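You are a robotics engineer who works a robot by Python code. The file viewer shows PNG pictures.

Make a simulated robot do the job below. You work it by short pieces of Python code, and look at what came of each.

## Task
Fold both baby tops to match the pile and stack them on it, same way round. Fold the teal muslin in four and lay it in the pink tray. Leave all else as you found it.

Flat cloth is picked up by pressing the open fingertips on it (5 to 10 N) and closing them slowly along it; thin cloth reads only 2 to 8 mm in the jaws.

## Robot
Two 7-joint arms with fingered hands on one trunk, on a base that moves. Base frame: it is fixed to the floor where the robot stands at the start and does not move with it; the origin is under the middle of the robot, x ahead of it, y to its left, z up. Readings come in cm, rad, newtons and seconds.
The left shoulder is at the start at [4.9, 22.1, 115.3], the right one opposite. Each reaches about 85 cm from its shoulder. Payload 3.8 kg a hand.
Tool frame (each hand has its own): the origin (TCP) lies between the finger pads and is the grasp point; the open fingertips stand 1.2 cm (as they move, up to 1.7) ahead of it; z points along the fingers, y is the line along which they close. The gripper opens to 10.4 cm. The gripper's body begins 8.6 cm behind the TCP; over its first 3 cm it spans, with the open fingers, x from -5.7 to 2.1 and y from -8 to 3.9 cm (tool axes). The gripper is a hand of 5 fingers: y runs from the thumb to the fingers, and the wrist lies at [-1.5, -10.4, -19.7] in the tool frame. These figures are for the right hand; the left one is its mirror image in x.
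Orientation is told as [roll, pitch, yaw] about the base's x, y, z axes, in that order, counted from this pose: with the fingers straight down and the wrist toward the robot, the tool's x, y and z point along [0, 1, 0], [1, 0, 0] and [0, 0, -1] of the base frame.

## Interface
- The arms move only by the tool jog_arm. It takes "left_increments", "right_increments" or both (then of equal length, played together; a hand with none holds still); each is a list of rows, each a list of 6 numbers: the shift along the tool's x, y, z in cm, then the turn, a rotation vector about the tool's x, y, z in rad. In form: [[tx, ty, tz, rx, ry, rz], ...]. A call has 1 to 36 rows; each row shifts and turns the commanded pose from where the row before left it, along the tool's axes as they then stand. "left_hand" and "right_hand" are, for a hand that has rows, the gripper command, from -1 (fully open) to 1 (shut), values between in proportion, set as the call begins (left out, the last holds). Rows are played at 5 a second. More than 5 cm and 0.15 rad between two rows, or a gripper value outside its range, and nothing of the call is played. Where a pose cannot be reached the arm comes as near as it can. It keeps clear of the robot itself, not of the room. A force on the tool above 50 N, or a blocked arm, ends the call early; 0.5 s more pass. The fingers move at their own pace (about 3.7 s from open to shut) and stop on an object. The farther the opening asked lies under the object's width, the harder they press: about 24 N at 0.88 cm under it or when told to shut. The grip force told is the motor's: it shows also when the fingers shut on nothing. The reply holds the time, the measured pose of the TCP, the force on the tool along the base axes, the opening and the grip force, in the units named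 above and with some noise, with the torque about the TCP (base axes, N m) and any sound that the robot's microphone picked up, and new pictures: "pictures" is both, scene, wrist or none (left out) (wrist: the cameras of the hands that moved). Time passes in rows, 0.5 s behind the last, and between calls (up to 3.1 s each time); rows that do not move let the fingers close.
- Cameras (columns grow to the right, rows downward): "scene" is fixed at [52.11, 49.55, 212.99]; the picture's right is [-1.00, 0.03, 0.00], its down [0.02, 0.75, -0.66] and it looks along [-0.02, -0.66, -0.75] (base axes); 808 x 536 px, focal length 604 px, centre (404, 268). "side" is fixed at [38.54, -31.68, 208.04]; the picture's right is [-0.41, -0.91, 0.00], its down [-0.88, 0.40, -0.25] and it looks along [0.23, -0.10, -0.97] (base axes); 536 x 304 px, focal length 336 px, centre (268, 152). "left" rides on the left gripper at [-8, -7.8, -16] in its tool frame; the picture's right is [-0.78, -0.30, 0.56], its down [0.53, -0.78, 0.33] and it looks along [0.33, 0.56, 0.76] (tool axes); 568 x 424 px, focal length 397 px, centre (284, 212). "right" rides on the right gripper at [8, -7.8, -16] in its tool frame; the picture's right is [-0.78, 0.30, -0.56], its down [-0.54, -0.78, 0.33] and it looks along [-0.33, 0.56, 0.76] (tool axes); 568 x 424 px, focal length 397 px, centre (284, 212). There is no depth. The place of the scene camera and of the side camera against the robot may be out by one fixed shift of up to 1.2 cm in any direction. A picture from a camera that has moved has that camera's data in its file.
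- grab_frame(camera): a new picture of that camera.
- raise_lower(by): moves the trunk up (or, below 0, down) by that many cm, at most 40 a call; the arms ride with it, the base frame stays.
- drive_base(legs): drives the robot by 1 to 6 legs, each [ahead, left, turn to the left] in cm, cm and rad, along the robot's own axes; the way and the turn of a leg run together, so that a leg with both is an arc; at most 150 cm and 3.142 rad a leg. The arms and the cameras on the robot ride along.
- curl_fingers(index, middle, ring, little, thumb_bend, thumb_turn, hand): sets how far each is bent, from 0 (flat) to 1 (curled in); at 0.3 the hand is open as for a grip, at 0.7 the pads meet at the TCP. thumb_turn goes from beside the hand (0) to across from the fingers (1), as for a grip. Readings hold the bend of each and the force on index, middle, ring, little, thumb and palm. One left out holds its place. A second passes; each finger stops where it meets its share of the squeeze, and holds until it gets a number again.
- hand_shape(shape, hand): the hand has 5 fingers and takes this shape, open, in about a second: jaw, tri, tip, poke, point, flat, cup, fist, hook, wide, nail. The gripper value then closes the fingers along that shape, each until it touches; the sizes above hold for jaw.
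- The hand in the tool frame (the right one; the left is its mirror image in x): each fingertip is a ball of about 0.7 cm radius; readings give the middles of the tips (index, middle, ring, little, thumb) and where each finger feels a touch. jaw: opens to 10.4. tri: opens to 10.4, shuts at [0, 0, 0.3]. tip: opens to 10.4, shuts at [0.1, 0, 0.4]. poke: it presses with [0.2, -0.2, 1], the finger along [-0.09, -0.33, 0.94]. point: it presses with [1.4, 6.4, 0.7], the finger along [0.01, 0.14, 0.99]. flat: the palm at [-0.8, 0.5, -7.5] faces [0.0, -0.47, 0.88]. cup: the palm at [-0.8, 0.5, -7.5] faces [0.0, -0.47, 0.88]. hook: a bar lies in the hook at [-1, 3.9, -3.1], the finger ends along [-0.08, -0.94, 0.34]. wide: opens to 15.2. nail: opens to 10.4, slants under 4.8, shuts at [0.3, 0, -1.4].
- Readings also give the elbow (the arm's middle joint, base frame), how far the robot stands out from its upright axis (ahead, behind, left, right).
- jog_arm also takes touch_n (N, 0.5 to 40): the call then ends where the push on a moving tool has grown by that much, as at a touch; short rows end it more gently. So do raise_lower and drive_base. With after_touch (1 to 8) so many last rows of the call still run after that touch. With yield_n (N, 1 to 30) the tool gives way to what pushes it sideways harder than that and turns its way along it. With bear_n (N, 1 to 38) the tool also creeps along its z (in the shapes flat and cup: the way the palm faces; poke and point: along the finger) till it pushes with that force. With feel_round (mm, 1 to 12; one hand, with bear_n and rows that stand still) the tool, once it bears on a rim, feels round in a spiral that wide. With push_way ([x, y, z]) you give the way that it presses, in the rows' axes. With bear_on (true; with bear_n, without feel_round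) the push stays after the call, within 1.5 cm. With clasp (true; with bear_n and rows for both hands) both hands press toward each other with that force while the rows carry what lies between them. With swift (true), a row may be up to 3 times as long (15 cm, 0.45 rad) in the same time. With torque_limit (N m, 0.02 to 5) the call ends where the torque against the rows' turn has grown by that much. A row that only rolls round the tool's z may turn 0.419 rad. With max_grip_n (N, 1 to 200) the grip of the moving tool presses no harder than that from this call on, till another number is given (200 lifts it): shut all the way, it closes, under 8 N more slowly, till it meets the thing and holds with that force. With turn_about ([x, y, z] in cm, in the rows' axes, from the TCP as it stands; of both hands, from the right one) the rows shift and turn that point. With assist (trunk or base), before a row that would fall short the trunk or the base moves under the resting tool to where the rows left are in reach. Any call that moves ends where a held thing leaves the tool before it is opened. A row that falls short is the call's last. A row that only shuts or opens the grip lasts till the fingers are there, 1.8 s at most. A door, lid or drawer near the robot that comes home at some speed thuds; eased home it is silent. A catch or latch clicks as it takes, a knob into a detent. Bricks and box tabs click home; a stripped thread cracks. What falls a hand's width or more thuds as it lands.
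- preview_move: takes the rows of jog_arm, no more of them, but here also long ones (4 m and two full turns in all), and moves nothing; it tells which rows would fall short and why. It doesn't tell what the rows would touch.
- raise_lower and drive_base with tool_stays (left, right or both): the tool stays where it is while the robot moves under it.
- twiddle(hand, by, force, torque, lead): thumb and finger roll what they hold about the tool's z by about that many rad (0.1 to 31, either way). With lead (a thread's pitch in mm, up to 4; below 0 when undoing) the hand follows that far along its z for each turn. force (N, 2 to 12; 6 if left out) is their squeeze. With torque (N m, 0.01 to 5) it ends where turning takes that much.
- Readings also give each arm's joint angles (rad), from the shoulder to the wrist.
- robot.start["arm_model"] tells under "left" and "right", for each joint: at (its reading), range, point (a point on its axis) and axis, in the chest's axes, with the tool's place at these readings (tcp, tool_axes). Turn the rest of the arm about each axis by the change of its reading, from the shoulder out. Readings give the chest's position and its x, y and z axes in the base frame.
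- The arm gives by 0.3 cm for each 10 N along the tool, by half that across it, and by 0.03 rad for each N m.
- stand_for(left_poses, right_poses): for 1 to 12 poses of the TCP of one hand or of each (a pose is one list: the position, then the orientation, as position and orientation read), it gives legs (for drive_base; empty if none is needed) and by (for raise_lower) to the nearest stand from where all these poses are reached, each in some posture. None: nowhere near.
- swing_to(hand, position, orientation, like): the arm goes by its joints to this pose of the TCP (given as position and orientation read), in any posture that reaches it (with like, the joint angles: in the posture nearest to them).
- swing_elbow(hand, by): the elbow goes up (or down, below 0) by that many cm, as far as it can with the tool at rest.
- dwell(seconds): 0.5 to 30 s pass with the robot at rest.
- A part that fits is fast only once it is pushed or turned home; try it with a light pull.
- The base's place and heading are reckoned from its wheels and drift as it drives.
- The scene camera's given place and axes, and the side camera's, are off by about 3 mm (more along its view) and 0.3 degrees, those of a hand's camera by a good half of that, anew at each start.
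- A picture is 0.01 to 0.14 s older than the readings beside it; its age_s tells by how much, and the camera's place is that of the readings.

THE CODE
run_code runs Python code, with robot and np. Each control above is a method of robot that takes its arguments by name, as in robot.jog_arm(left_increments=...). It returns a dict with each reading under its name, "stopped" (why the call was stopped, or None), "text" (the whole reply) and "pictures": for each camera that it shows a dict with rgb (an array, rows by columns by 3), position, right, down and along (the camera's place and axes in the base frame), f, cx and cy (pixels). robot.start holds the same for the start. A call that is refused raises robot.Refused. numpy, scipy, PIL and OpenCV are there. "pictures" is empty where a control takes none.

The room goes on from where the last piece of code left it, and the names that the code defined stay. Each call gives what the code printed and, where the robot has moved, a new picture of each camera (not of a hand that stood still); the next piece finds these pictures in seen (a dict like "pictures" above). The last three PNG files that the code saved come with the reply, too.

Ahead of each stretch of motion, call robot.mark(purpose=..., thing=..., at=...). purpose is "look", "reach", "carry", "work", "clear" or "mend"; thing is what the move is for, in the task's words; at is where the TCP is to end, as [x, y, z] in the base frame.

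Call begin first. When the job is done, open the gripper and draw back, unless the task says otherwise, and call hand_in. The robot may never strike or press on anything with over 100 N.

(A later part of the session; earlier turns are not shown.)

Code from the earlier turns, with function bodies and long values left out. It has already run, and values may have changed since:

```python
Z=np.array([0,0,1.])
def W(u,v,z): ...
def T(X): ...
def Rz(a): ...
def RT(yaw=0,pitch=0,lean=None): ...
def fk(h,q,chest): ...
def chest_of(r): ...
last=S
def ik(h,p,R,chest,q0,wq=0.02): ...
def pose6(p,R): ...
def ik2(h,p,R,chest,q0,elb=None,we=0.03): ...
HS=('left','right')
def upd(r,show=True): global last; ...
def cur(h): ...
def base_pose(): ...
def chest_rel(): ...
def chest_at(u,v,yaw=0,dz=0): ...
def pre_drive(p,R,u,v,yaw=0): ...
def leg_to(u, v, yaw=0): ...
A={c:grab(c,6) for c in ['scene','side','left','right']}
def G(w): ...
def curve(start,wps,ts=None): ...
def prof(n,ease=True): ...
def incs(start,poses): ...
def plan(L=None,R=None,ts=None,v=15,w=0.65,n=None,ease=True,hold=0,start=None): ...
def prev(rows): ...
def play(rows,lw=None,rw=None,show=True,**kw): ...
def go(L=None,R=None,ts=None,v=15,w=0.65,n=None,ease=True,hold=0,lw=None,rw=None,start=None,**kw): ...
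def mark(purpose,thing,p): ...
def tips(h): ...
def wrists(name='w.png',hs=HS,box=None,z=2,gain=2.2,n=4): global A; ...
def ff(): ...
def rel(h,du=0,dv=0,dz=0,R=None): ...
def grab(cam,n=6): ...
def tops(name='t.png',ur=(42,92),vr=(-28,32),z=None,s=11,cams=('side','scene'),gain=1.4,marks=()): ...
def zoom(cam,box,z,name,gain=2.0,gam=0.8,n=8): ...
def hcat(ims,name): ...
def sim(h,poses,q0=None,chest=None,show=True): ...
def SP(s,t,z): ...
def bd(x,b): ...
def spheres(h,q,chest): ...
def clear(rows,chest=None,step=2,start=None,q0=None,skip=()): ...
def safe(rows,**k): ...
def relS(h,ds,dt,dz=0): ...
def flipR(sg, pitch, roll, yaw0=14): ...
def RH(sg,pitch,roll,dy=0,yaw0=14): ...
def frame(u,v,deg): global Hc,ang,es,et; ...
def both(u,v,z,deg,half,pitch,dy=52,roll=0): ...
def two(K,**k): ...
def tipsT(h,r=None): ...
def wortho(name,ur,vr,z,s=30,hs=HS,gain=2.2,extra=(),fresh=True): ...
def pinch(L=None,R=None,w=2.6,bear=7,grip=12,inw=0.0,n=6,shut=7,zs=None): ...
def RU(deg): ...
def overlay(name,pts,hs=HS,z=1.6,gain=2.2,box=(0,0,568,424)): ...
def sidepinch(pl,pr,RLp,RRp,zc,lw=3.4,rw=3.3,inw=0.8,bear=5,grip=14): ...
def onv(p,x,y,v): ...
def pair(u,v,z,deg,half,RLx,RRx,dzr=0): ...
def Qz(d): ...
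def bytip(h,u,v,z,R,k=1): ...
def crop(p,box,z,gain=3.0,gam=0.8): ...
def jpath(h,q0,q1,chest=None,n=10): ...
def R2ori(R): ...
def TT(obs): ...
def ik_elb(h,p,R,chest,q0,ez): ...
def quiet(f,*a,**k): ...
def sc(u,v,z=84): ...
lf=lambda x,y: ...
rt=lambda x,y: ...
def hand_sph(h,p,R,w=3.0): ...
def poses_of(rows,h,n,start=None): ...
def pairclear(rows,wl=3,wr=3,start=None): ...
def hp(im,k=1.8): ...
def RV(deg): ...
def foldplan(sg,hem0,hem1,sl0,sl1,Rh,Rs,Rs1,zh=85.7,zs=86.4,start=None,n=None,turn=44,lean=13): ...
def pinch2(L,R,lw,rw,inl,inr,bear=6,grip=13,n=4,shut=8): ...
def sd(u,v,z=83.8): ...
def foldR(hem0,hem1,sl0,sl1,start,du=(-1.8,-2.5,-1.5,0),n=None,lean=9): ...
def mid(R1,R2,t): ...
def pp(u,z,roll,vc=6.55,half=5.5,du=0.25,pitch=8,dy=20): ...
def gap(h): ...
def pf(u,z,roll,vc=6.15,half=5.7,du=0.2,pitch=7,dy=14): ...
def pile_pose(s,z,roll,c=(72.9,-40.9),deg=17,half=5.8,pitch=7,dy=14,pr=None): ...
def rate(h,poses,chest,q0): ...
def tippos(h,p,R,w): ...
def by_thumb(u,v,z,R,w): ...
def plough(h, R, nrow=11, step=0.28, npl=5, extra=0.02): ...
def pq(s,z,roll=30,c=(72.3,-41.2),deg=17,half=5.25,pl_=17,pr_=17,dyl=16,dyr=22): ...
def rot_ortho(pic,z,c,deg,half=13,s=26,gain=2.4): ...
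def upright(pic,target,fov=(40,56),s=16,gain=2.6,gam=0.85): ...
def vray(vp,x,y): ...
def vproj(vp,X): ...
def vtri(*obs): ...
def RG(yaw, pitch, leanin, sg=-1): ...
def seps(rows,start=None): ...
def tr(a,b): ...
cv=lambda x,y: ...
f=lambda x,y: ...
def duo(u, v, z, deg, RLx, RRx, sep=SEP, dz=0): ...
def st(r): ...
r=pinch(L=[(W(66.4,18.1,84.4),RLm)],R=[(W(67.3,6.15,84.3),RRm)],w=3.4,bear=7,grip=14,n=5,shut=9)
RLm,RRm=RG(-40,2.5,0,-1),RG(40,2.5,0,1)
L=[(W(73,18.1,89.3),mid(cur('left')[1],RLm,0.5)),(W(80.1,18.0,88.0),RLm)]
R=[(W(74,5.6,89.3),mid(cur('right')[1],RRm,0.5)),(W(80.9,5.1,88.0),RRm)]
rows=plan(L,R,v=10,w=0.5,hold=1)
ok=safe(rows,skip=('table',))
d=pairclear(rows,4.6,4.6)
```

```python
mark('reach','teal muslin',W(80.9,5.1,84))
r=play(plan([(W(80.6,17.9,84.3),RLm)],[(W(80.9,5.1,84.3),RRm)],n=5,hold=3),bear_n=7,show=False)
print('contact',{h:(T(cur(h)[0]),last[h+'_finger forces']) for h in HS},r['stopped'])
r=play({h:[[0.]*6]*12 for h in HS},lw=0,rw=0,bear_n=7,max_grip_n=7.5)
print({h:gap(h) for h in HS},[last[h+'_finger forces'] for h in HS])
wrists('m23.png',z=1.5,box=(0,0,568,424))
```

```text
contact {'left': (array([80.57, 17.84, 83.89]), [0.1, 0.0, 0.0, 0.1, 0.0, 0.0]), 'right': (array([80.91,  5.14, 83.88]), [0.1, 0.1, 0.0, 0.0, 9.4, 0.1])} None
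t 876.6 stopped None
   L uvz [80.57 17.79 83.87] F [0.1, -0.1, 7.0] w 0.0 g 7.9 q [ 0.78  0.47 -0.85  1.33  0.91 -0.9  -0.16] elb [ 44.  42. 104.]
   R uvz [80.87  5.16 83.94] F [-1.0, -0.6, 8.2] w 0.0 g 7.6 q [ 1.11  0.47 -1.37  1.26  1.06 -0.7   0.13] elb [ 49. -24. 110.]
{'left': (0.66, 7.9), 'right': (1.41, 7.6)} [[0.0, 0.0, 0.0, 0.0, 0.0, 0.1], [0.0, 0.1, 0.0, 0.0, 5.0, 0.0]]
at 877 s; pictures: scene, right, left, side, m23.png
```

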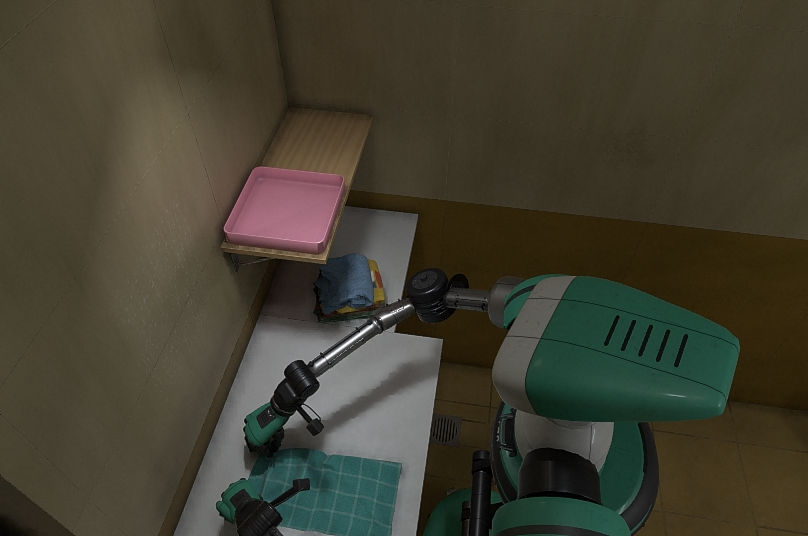

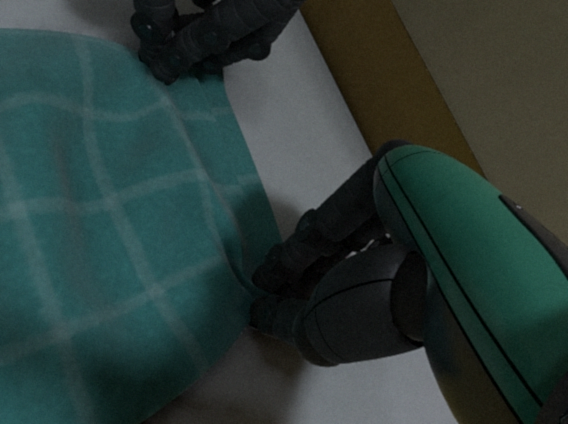

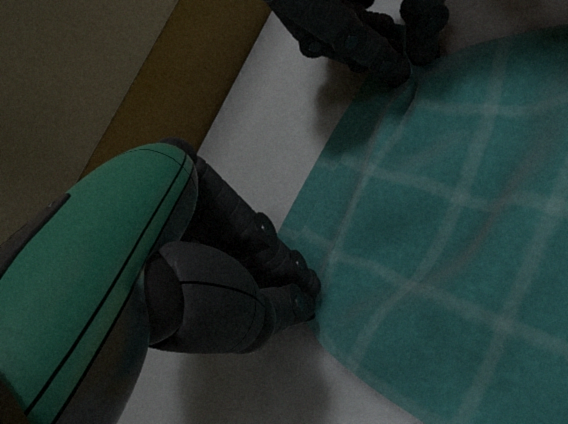

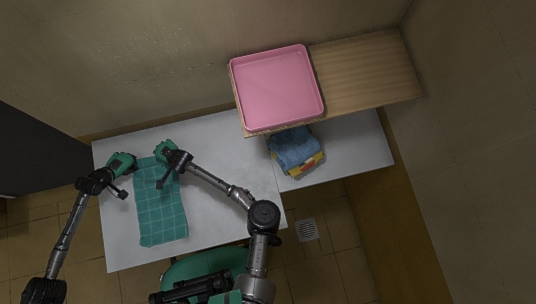

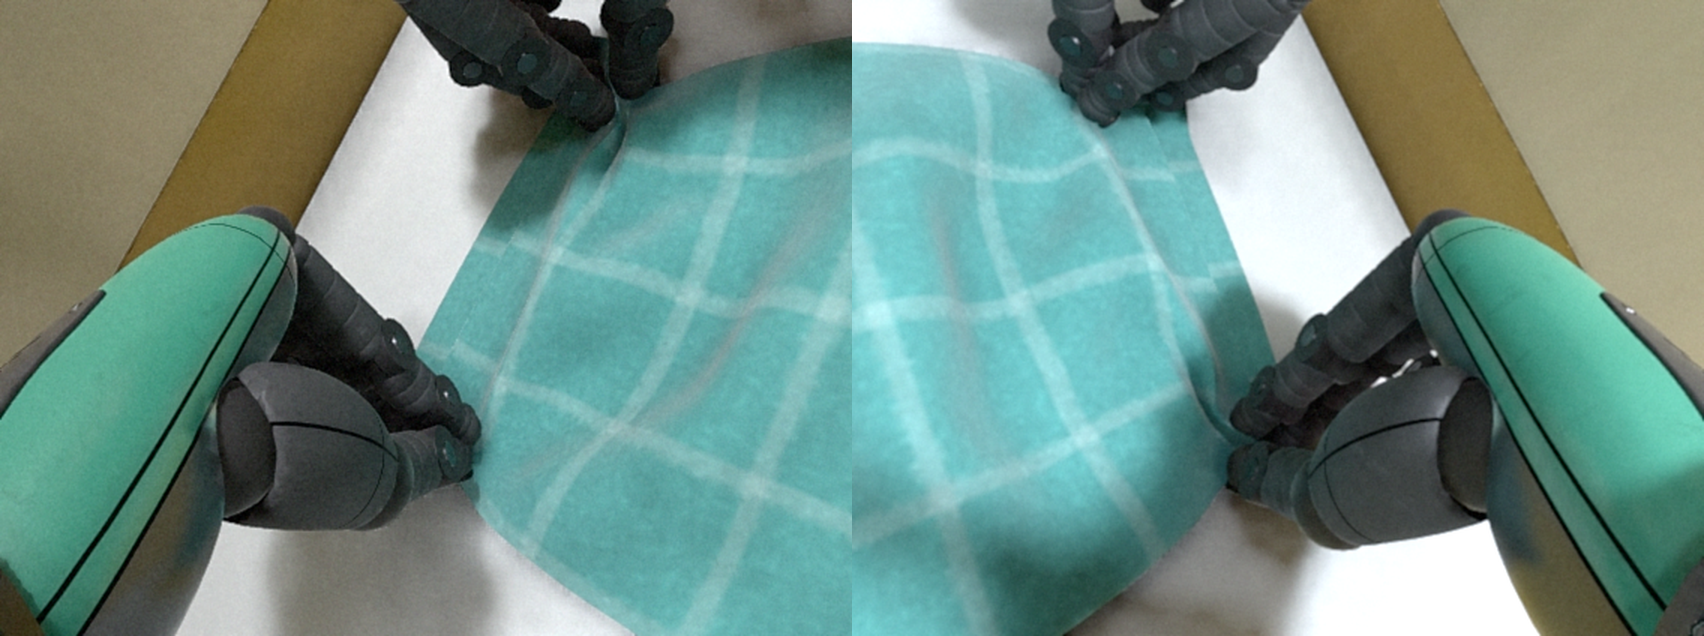

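```python
for h in HS: A[h]=grab(h,8)
hcat([crop(A['left'],(230,170,450,424),3.6,2.6,0.8),crop(A['right'],(40,0,260,254),3.6,2.4,0.8)],'m24.png')
wortho('m25.png',(66,90),(-2,26),83.4,24,HS,2.4)
A['scene']=grab('scene',8);A['side']=grab('side',8)
hcat([crop(A['scene'],(210,420,420,536),4.5,1.8,0.8),crop(A['side'],(100,135,210,255),4.35,1.6,0.8)],'m26.png')
print(tipsT('left'),tipsT('right'))
```

```text
[array([80.16, 17.39, 83.53]), array([81.53, 18.5 , 83.47]), array([82.29, 19.91, 83.87]), array([83.3 , 21.02, 85.11]), array([80.16, 18.41, 83.45])] [array([80.48,  5.69, 83.6 ]), array([81.61,  4.37, 83.45]), array([82.64,  3.03, 83.96]), array([83.75,  2.03, 85.16]), array([79.81,  4.3 , 83.51])]
at 877 s; pictures: m24.png, m25.png, m26.png
```

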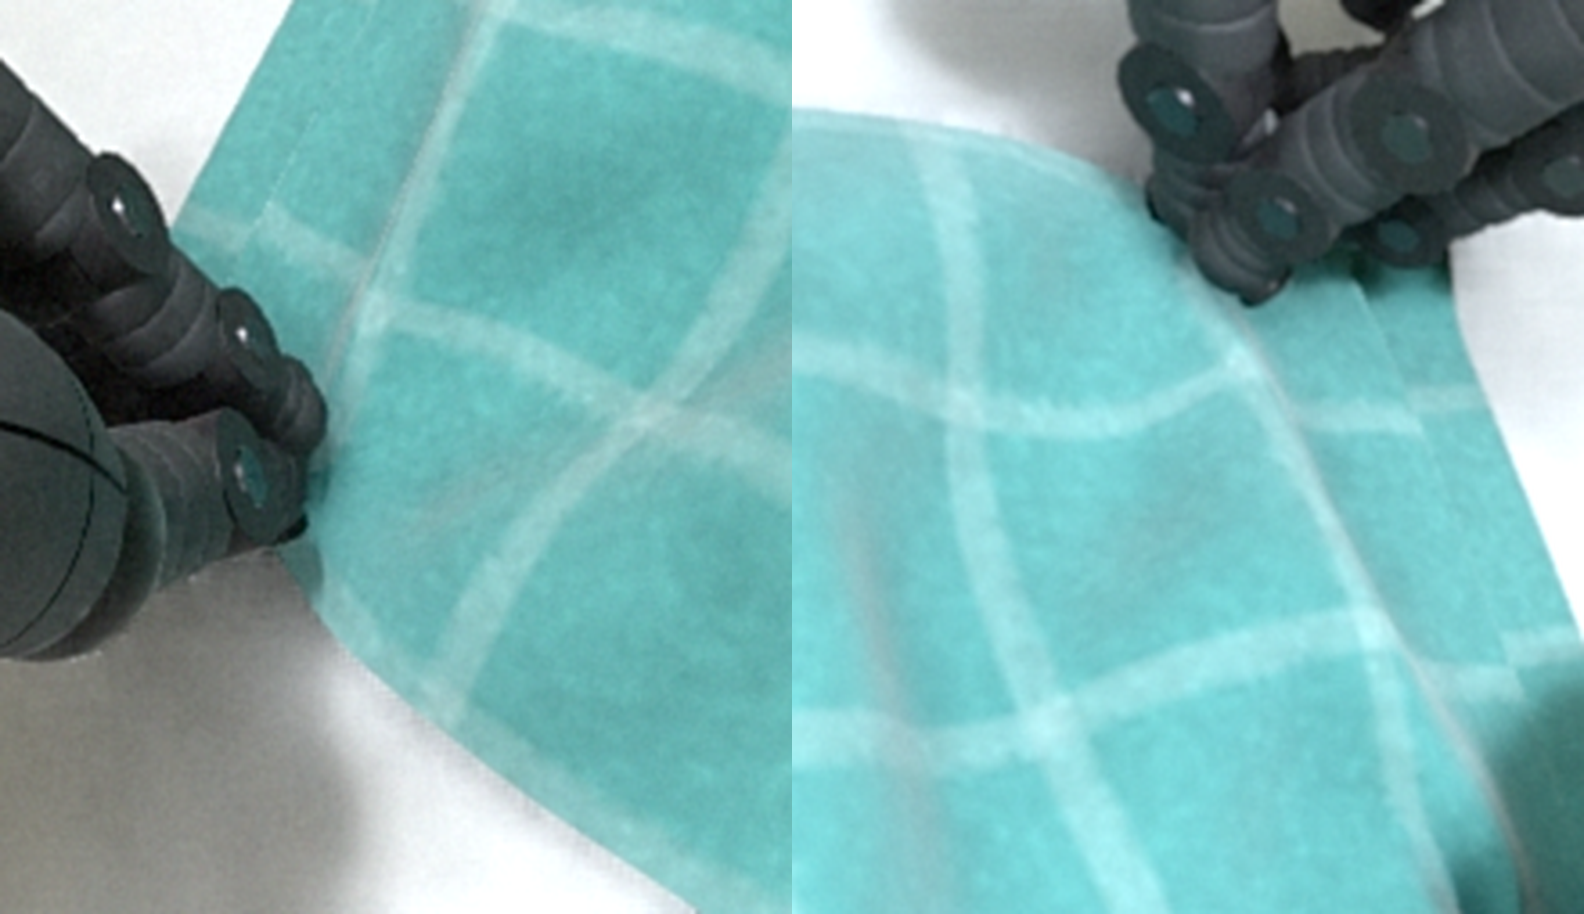

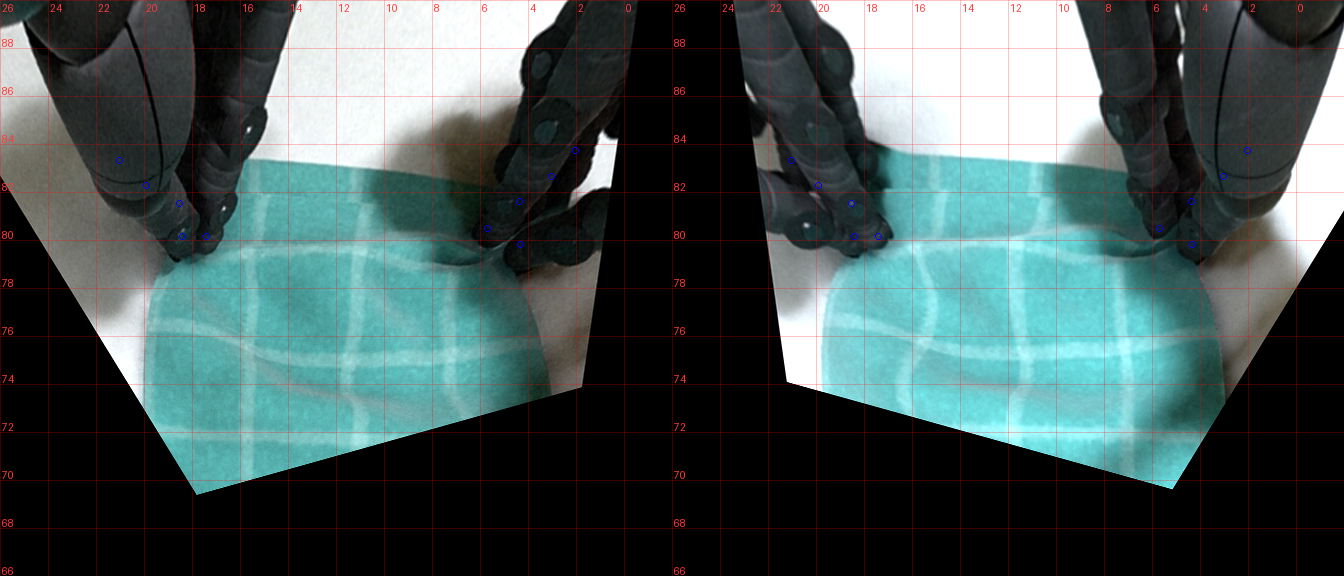

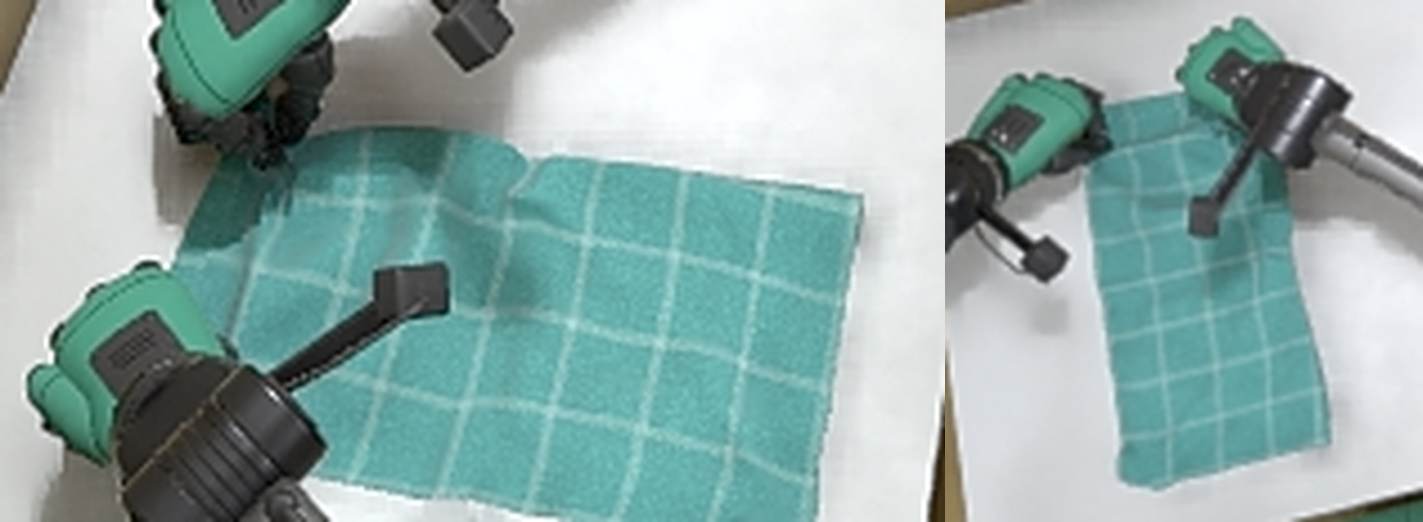

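```python
print(last['left_moment'],last['right_moment'],last['left_wrist_force'],last['right_wrist_force'])
pR=cur('right')[0]+Z*1.6
for yl,yr,ln in [(-5,45,15),(-8,45,15),(-10,45,12),(0,45,20),(-5,40,20)]:
    s0={'left':(W(80.3,17.3,84),RT(yl,0)),'right':(pR,RT(yr,4,lean=(0,ln)))}
    print(yl,yr,ln,end=' ');pairclear({h:[[0.]*6] for h in HS},4.8,0,s0)
    print([T(pR+s0['right'][1]@np.array(x))[2].round(1) for x in ([0.6,.7,.4],[-1.1,.7,.4],[-2.7,.8,0],[-4.2,1,-1.2])])
```

```text
[0.03, 0.11, -0.04] [-0.04, 0.04, -0.03] [0.1, -0.1, 7.0] [-1.0, -0.6, 8.2]
-5 45 15  hand-hand (4.8, 'cam', 'cam', 0)
[np.float64(85.4), np.float64(85.1), np.float64(85.2), np.float64(86.2)]
-8 45 15  hand-hand (5.2, 'cam', 'cam', 0)
[np.float64(85.4), np.float64(85.1), np.float64(85.2), np.float64(86.2)]
-10 45 12  hand-hand (4.7, 'cam', 'cam', 0)
[np.float64(85.4), np.float64(85.1), np.float64(85.3), np.float64(86.3)]
0 45 20  hand-hand (5.6, 'cam', 'cam', 0)
[np.float64(85.5), np.float64(85.1), np.float64(85.1), np.float64(85.9)]
-5 40 20  hand-hand (5.1, 'cam', 'cam', 0)
[np.float64(85.5), np.float64(85.1), np.float64(85.1), np.float64(85.8)]
at 877 s; pictures: none, as the robot has not moved
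```

```python
RRm=RT(43,4,lean=(0,14));RLm=RT(-5,0)
mark('mend','teal muslin',W(80.4,17.6,87))
r=play({'right':[[0.]*6]*2},rw=0,max_grip_n=14,show=False)
L=[(W(80.5,17.9,86.2),mid(cur('left')[1],RLm,0.12)),(W(80.4,17.6,87.2),RLm)]
R=[(W(81.0,4.8,85.2),mid(cur('right')[1],RRm,0.6)),(W(81.1,4.4,86.0),RRm)]
rows=plan(L,R,v=6,w=0.5,hold=1)
ok=safe(rows,skip=('table',));d=pairclear(rows,4.8,0)
if ok and d>2:
    play({h:x[:3] for h,x in rows.items()},show=False)
    play({h:x[3:] for h,x in rows.items()},lw=4.8)
    print(tipsT('left'),gap('right'),last['left_moment'],last['left_wrist_force'])
    wortho('m27.png',(66,90),(-2,26),83.3,24,HS,2.4)
    wrists('m28.png',z=1.5,box=(0,0,568,424))
```

```text
clearance left {} ikerr 0.0
 clearance right {} ikerr 0.0
preview 15 rows: every row is in reach
left fingertips at the last pose, as now bent (base frame): [[82.1, 2.3, 86.5], [82.9, 3.9, 86.3], [83.1, 5.5, 86.8], [83.6, 7.0, 88.0], [81.7, 3.3, 86.4]]
right fingertips at the last pose, as now bent (base frame): [[80.3, -10.0, 85.3], [81.3, -11.1, 84.9], [82.1, -12.8, 85.0], [82.9, -14.2, 85.9], [79.6, -11.1, 84.8]]
 hand-hand (4.8, 'pip', 'pip', 0)
t 881.1 stopped None
   L uvz [80.5  17.71 86.84] F [0.2, 0.4, 0.1] w 4.65 g 0.0 q [ 0.75  0.38 -0.81  1.48  0.36 -1.22  0.65] elb [ 44.  40. 103.]
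   R uvz [81.1   4.31 85.54] F [-0.1, 0.1, -1.1] w 0.0 g 14.0 q [ 1.    0.57 -1.23  1.27  1.45 -0.55 -0.25] elb [ 46. -27. 109.]
[array([83.56, 16.79, 86.44]), array([83.62, 18.52, 86.42]), array([83.89, 20.2 , 86.81]), array([84.29, 21.75, 88.06]), array([77.28, 18.01, 86.56])] (1.27, 14.0) [-0.06, 0.05, -0.03] [0.2, 0.4, 0.1]
at 883 s; pictures: scene, right, left, side, m27.png, m28.png
```

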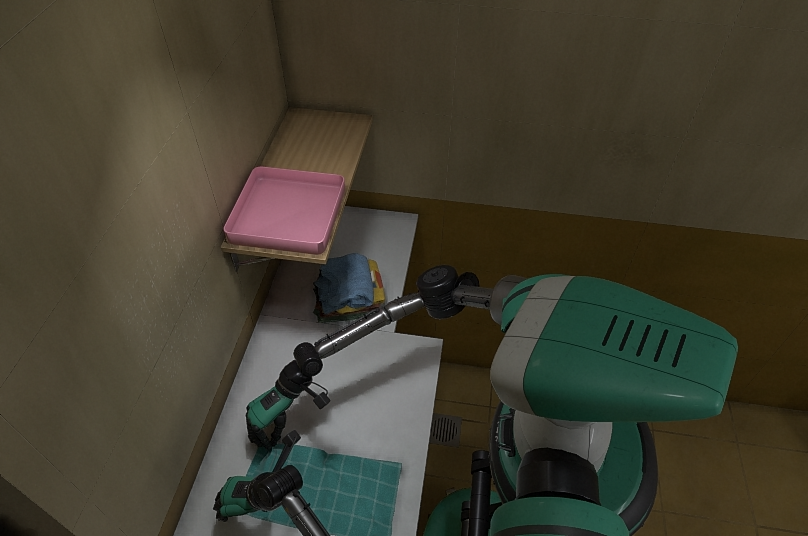

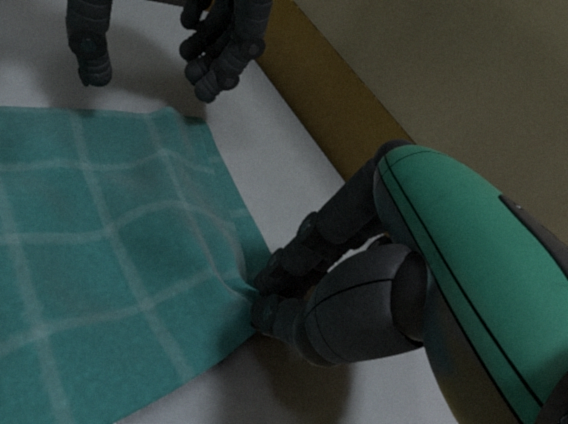

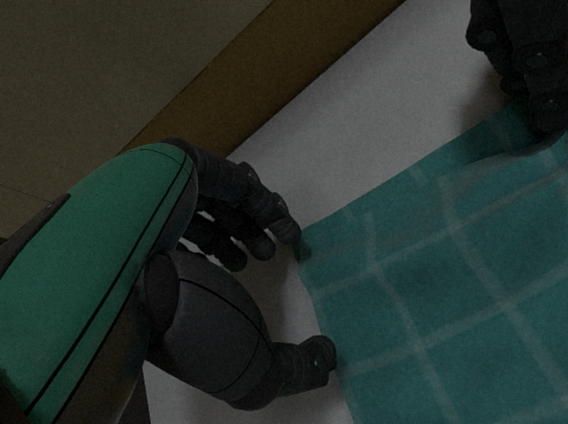

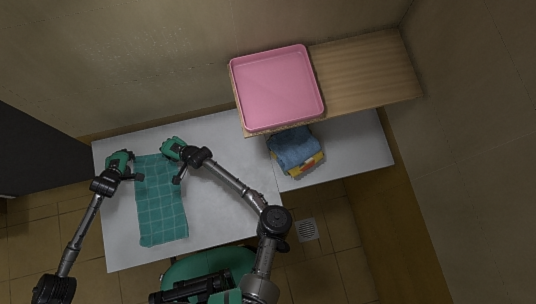

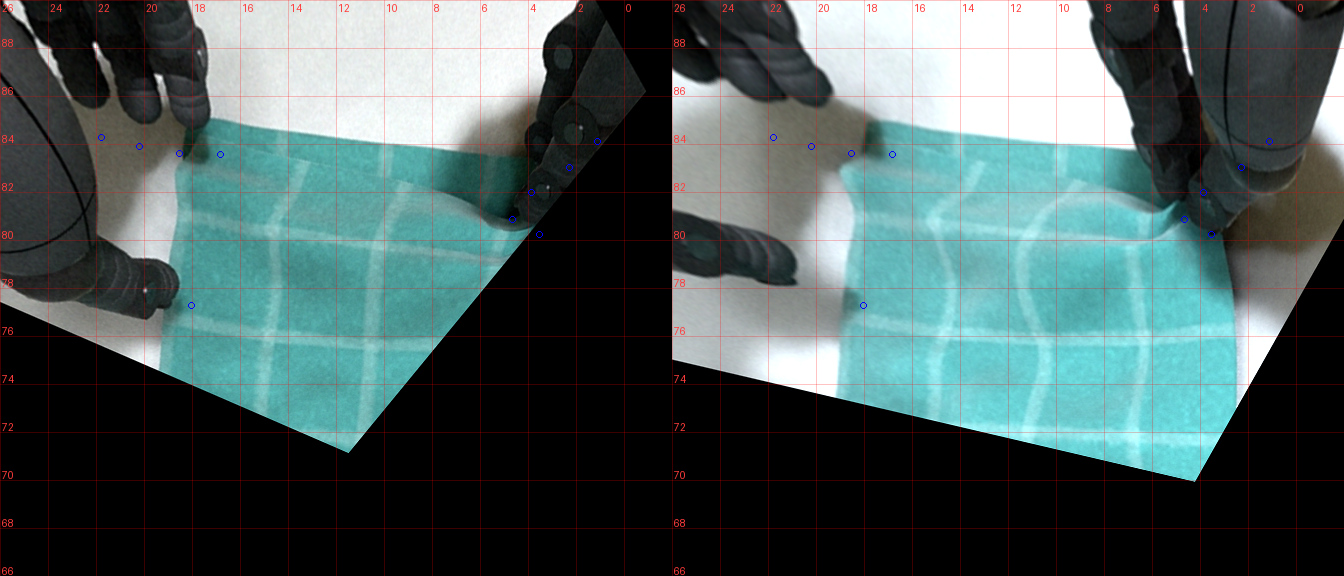

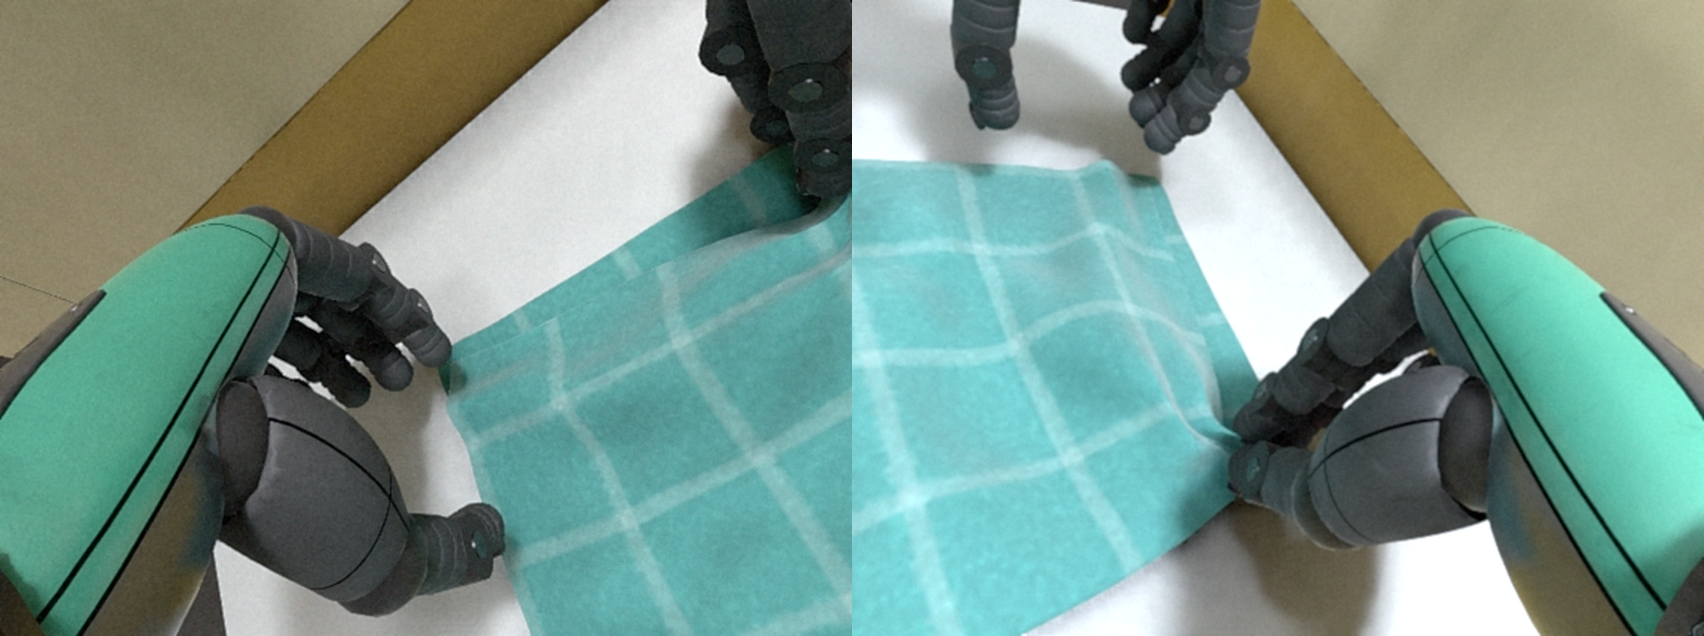

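```python
RLm=RT(-8,0)
m0=np.array(last['left_moment']);f0=np.array(last['left_wrist_force'])
rows=plan([(W(81.2,15.7,86.0),RLm),(W(81.35,15.5,84.3),RLm)],None,n=6,hold=4)
rr=dict(rows);rr['right']=[[0.]*6]*len(rows['left'])
if pairclear(rr,4.3,0)>2:
    mark('reach','teal muslin',W(81.35,15.5,84))
    play(rows,lw=4.3,bear_n=8)
    print(tipsT('left'),'dM',np.array(last['left_moment'])-m0,'dF',np.array(last['left_wrist_force'])-f0,last['left_finger forces'])
    wrists('m29.png',z=1.5,box=(0,0,568,424))
```

```text
hand-hand (3.7, 'cam', 'cam', 5)
t 885.5 stopped None
   L uvz [81.36 15.42 83.83] F [0.0, 0.7, 7.2] w 4.19 g 0.1 q [ 0.76  0.31 -0.85  1.35  0.33 -1.11  0.62] elb [ 45.  38. 103.]
   R uvz [81.08  4.3  85.53] F [-0.1, 0.2, -1.0] w 0.0 g 14.1 q [ 1.    0.56 -1.23  1.27  1.45 -0.55 -0.26] elb [ 46. -26. 109.]
[array([84.07, 14.43, 83.4 ]), array([84.34, 16.07, 83.45]), array([84.62, 17.74, 83.83]), array([84.99, 19.22, 85.02]), array([78.48, 15.82, 83.53])] dM [ 0.08  0.04 -0.03] dF [-0.2  0.3  7.1] [0.0, 0.0, 0.0, 0.0, 0.1, 0.0]
at 886 s; pictures: scene, left, side, m29.png
```

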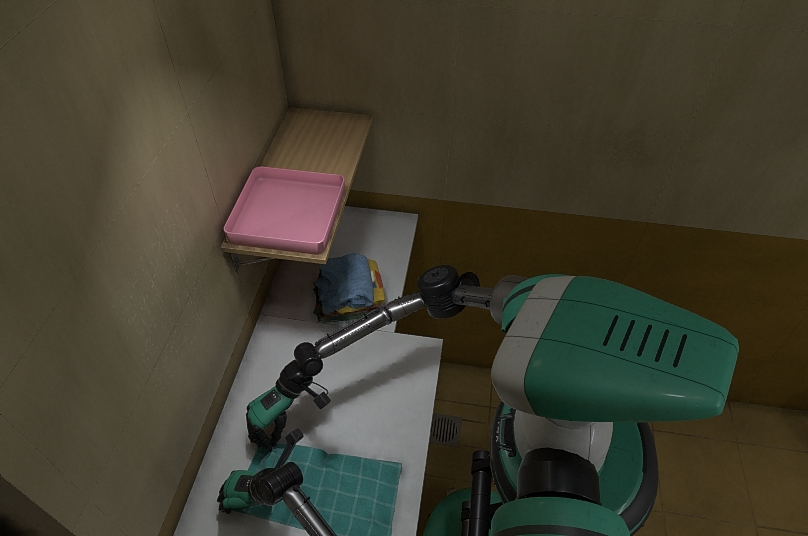

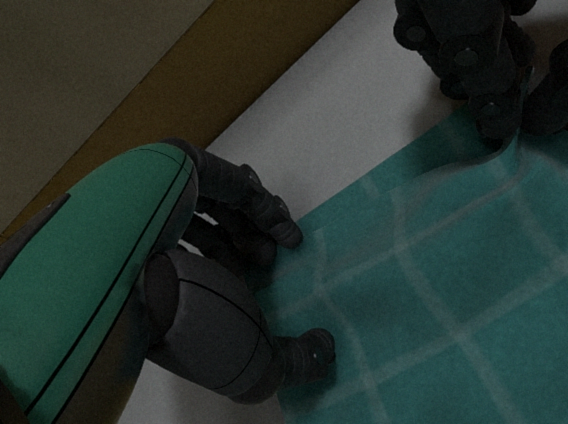

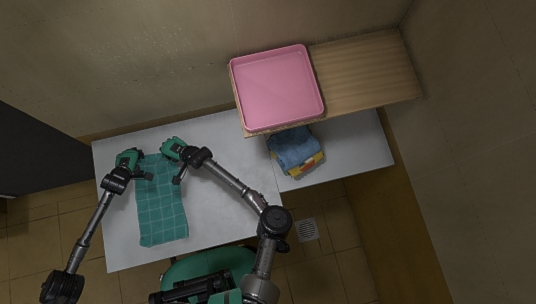

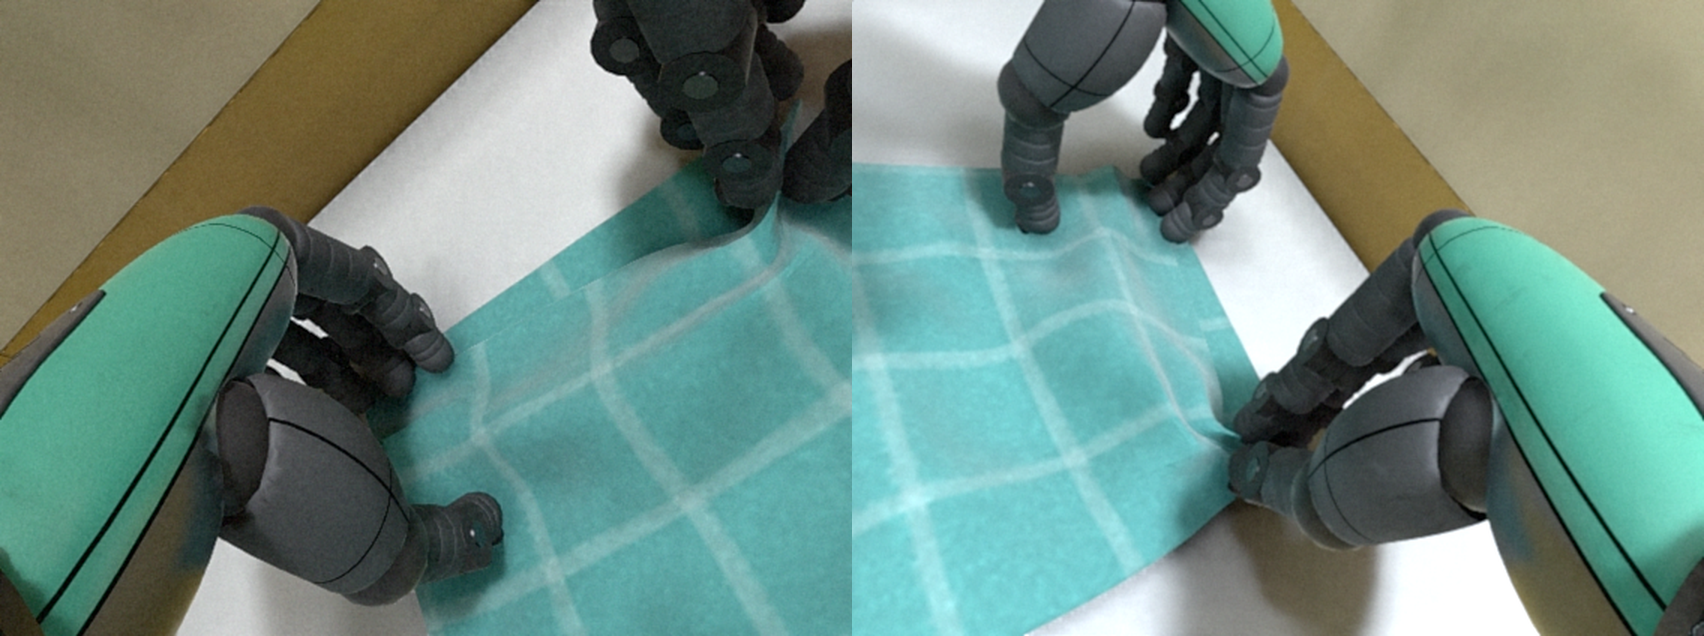

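```python
r=play({'left':[[0.]*6]*12},lw=0,bear_n=8,max_grip_n=7.8)
print({h:gap(h) for h in HS},tipsT('left'))
wrists('m30.png',z=1.5,box=(0,0,568,424))
```

```text
t 894.3 stopped None
   L uvz [81.36 15.41 83.89] F [0.1, 1.2, 7.5] w 0.0 g 7.4 q [ 0.76  0.31 -0.84  1.36  0.33 -1.11  0.62] elb [ 45.  38. 103.]
   R uvz [81.09  4.3  85.52] F [0.1, 0.1, -0.9] w 0.0 g 13.6 q [ 1.    0.56 -1.23  1.27  1.45 -0.55 -0.26] elb [ 46. -26. 109.]
{'left': (1.49, 7.4), 'right': (1.27, 13.6)} [array([81.56, 14.72, 83.49]), array([81.82, 16.44, 83.51]), array([81.76, 18.17, 83.91]), array([82.08, 19.63, 85.1 ]), array([80.18, 15.56, 83.47])]
at 895 s; pictures: scene, left, side, m30.png
```

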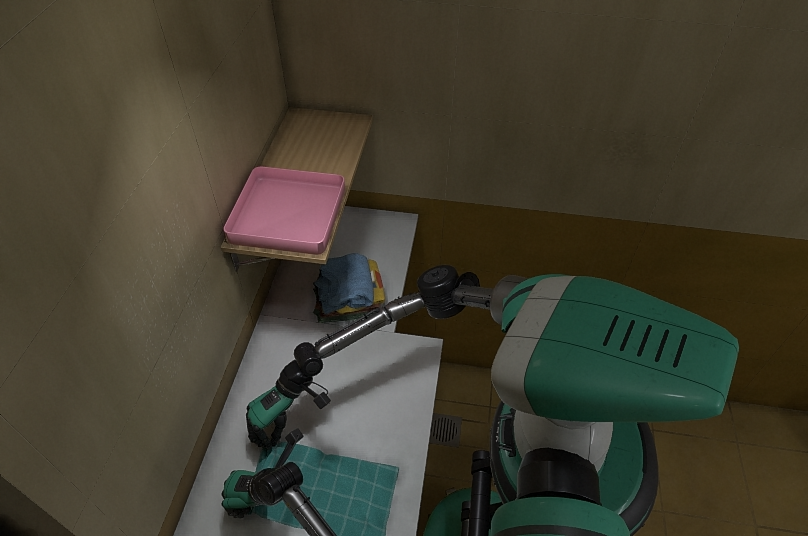

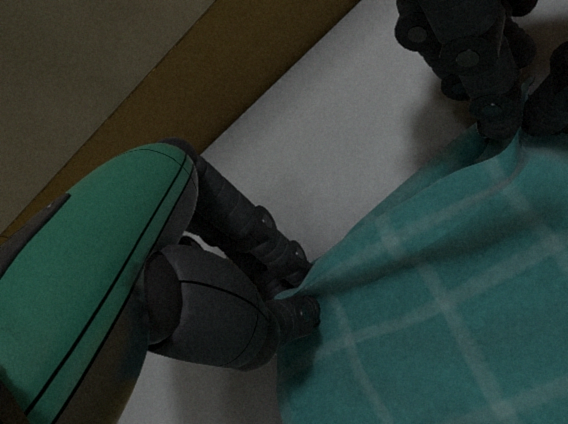

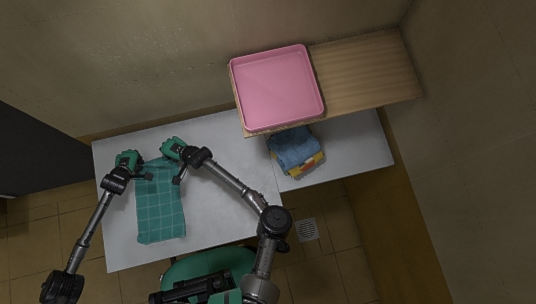

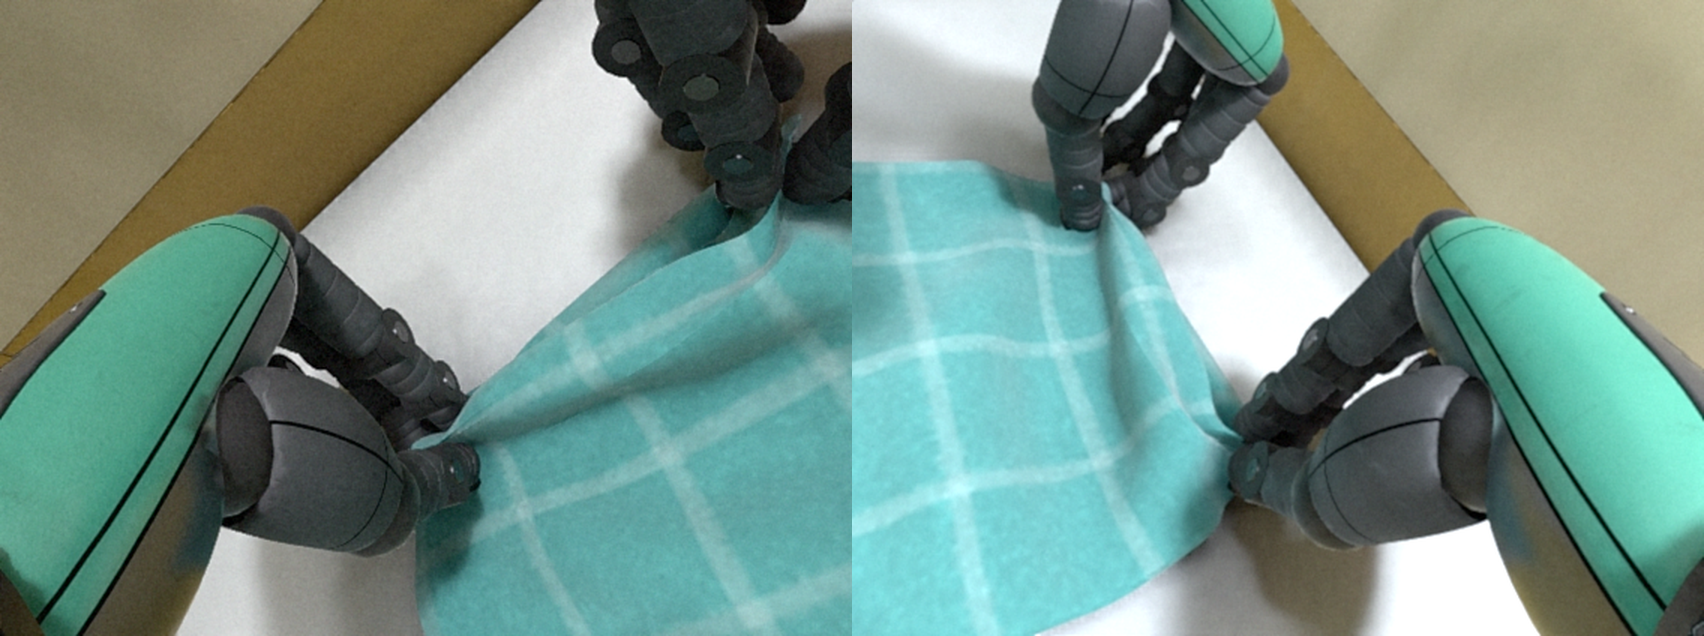

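```python
play({'left':[[0.]*6]*2},lw=0,max_grip_n=14,show=False)
RLm=RT(-14,4,lean=(0,-6));RRm=RT(36,4,lean=(0,12))
rows=plan([(W(80.6,16.7,89.5),RLm)],[(W(80.0,4.8,89.5),RRm)],v=5,w=0.4,hold=1)
if pairclear(rows,0,0)>2 and safe(rows,skip=('table',)):
    mark('work','teal muslin',W(80,4.8,89.5))
    play(rows)
    print({h:gap(h) for h in HS})
    wrists('m31.png',z=1.5,box=(0,0,568,424))
    A['scene']=grab('scene',8);A['side']=grab('side',8)
    hcat([crop(A['scene'],(210,410,420,536),4.5,1.8,0.8),crop(A['side'],(100,125,210,255),4.35,1.6,0.8)],'m32.png')
```

```text
hand-hand (3.7, 'cam', 'cam', 0)
 clearance left {} ikerr 0.0
 clearance right {} ikerr 0.0
preview 9 rows: every row is in reach
left fingertips at the last pose, as now bent (base frame): [[82.1, 1.2, 88.7], [83.1, 2.9, 88.5], [83.5, 4.5, 88.7], [84.1, 6.0, 89.8], [81.3, 2.5, 88.5]]
right fingertips at the last pose, as now bent (base frame): [[79.4, -9.4, 89.2], [80.3, -10.5, 88.8], [80.7, -12.3, 88.9], [81.5, -13.7, 89.9], [78.5, -10.3, 88.8]]
t 901.3 stopped None
   L uvz [80.56 16.71 89.01] F [-0.5, -2.5, 0.1] w 0.0 g 14.2 q [ 0.71  0.45 -0.76  1.56  0.5  -1.07  0.51] elb [ 43.  42. 103.]
   R uvz [80.08  4.85 89.47] F [0.4, 2.7, -0.8] w 0.0 g 13.3 q [ 1.07  0.64 -1.28  1.46  1.15 -0.61  0.21] elb [ 46. -28. 111.]
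{'left': (1.32, 14.2), 'right': (1.27, 13.3)}
at 901 s; pictures: scene, right, left, side, m31.png, m32.png
```

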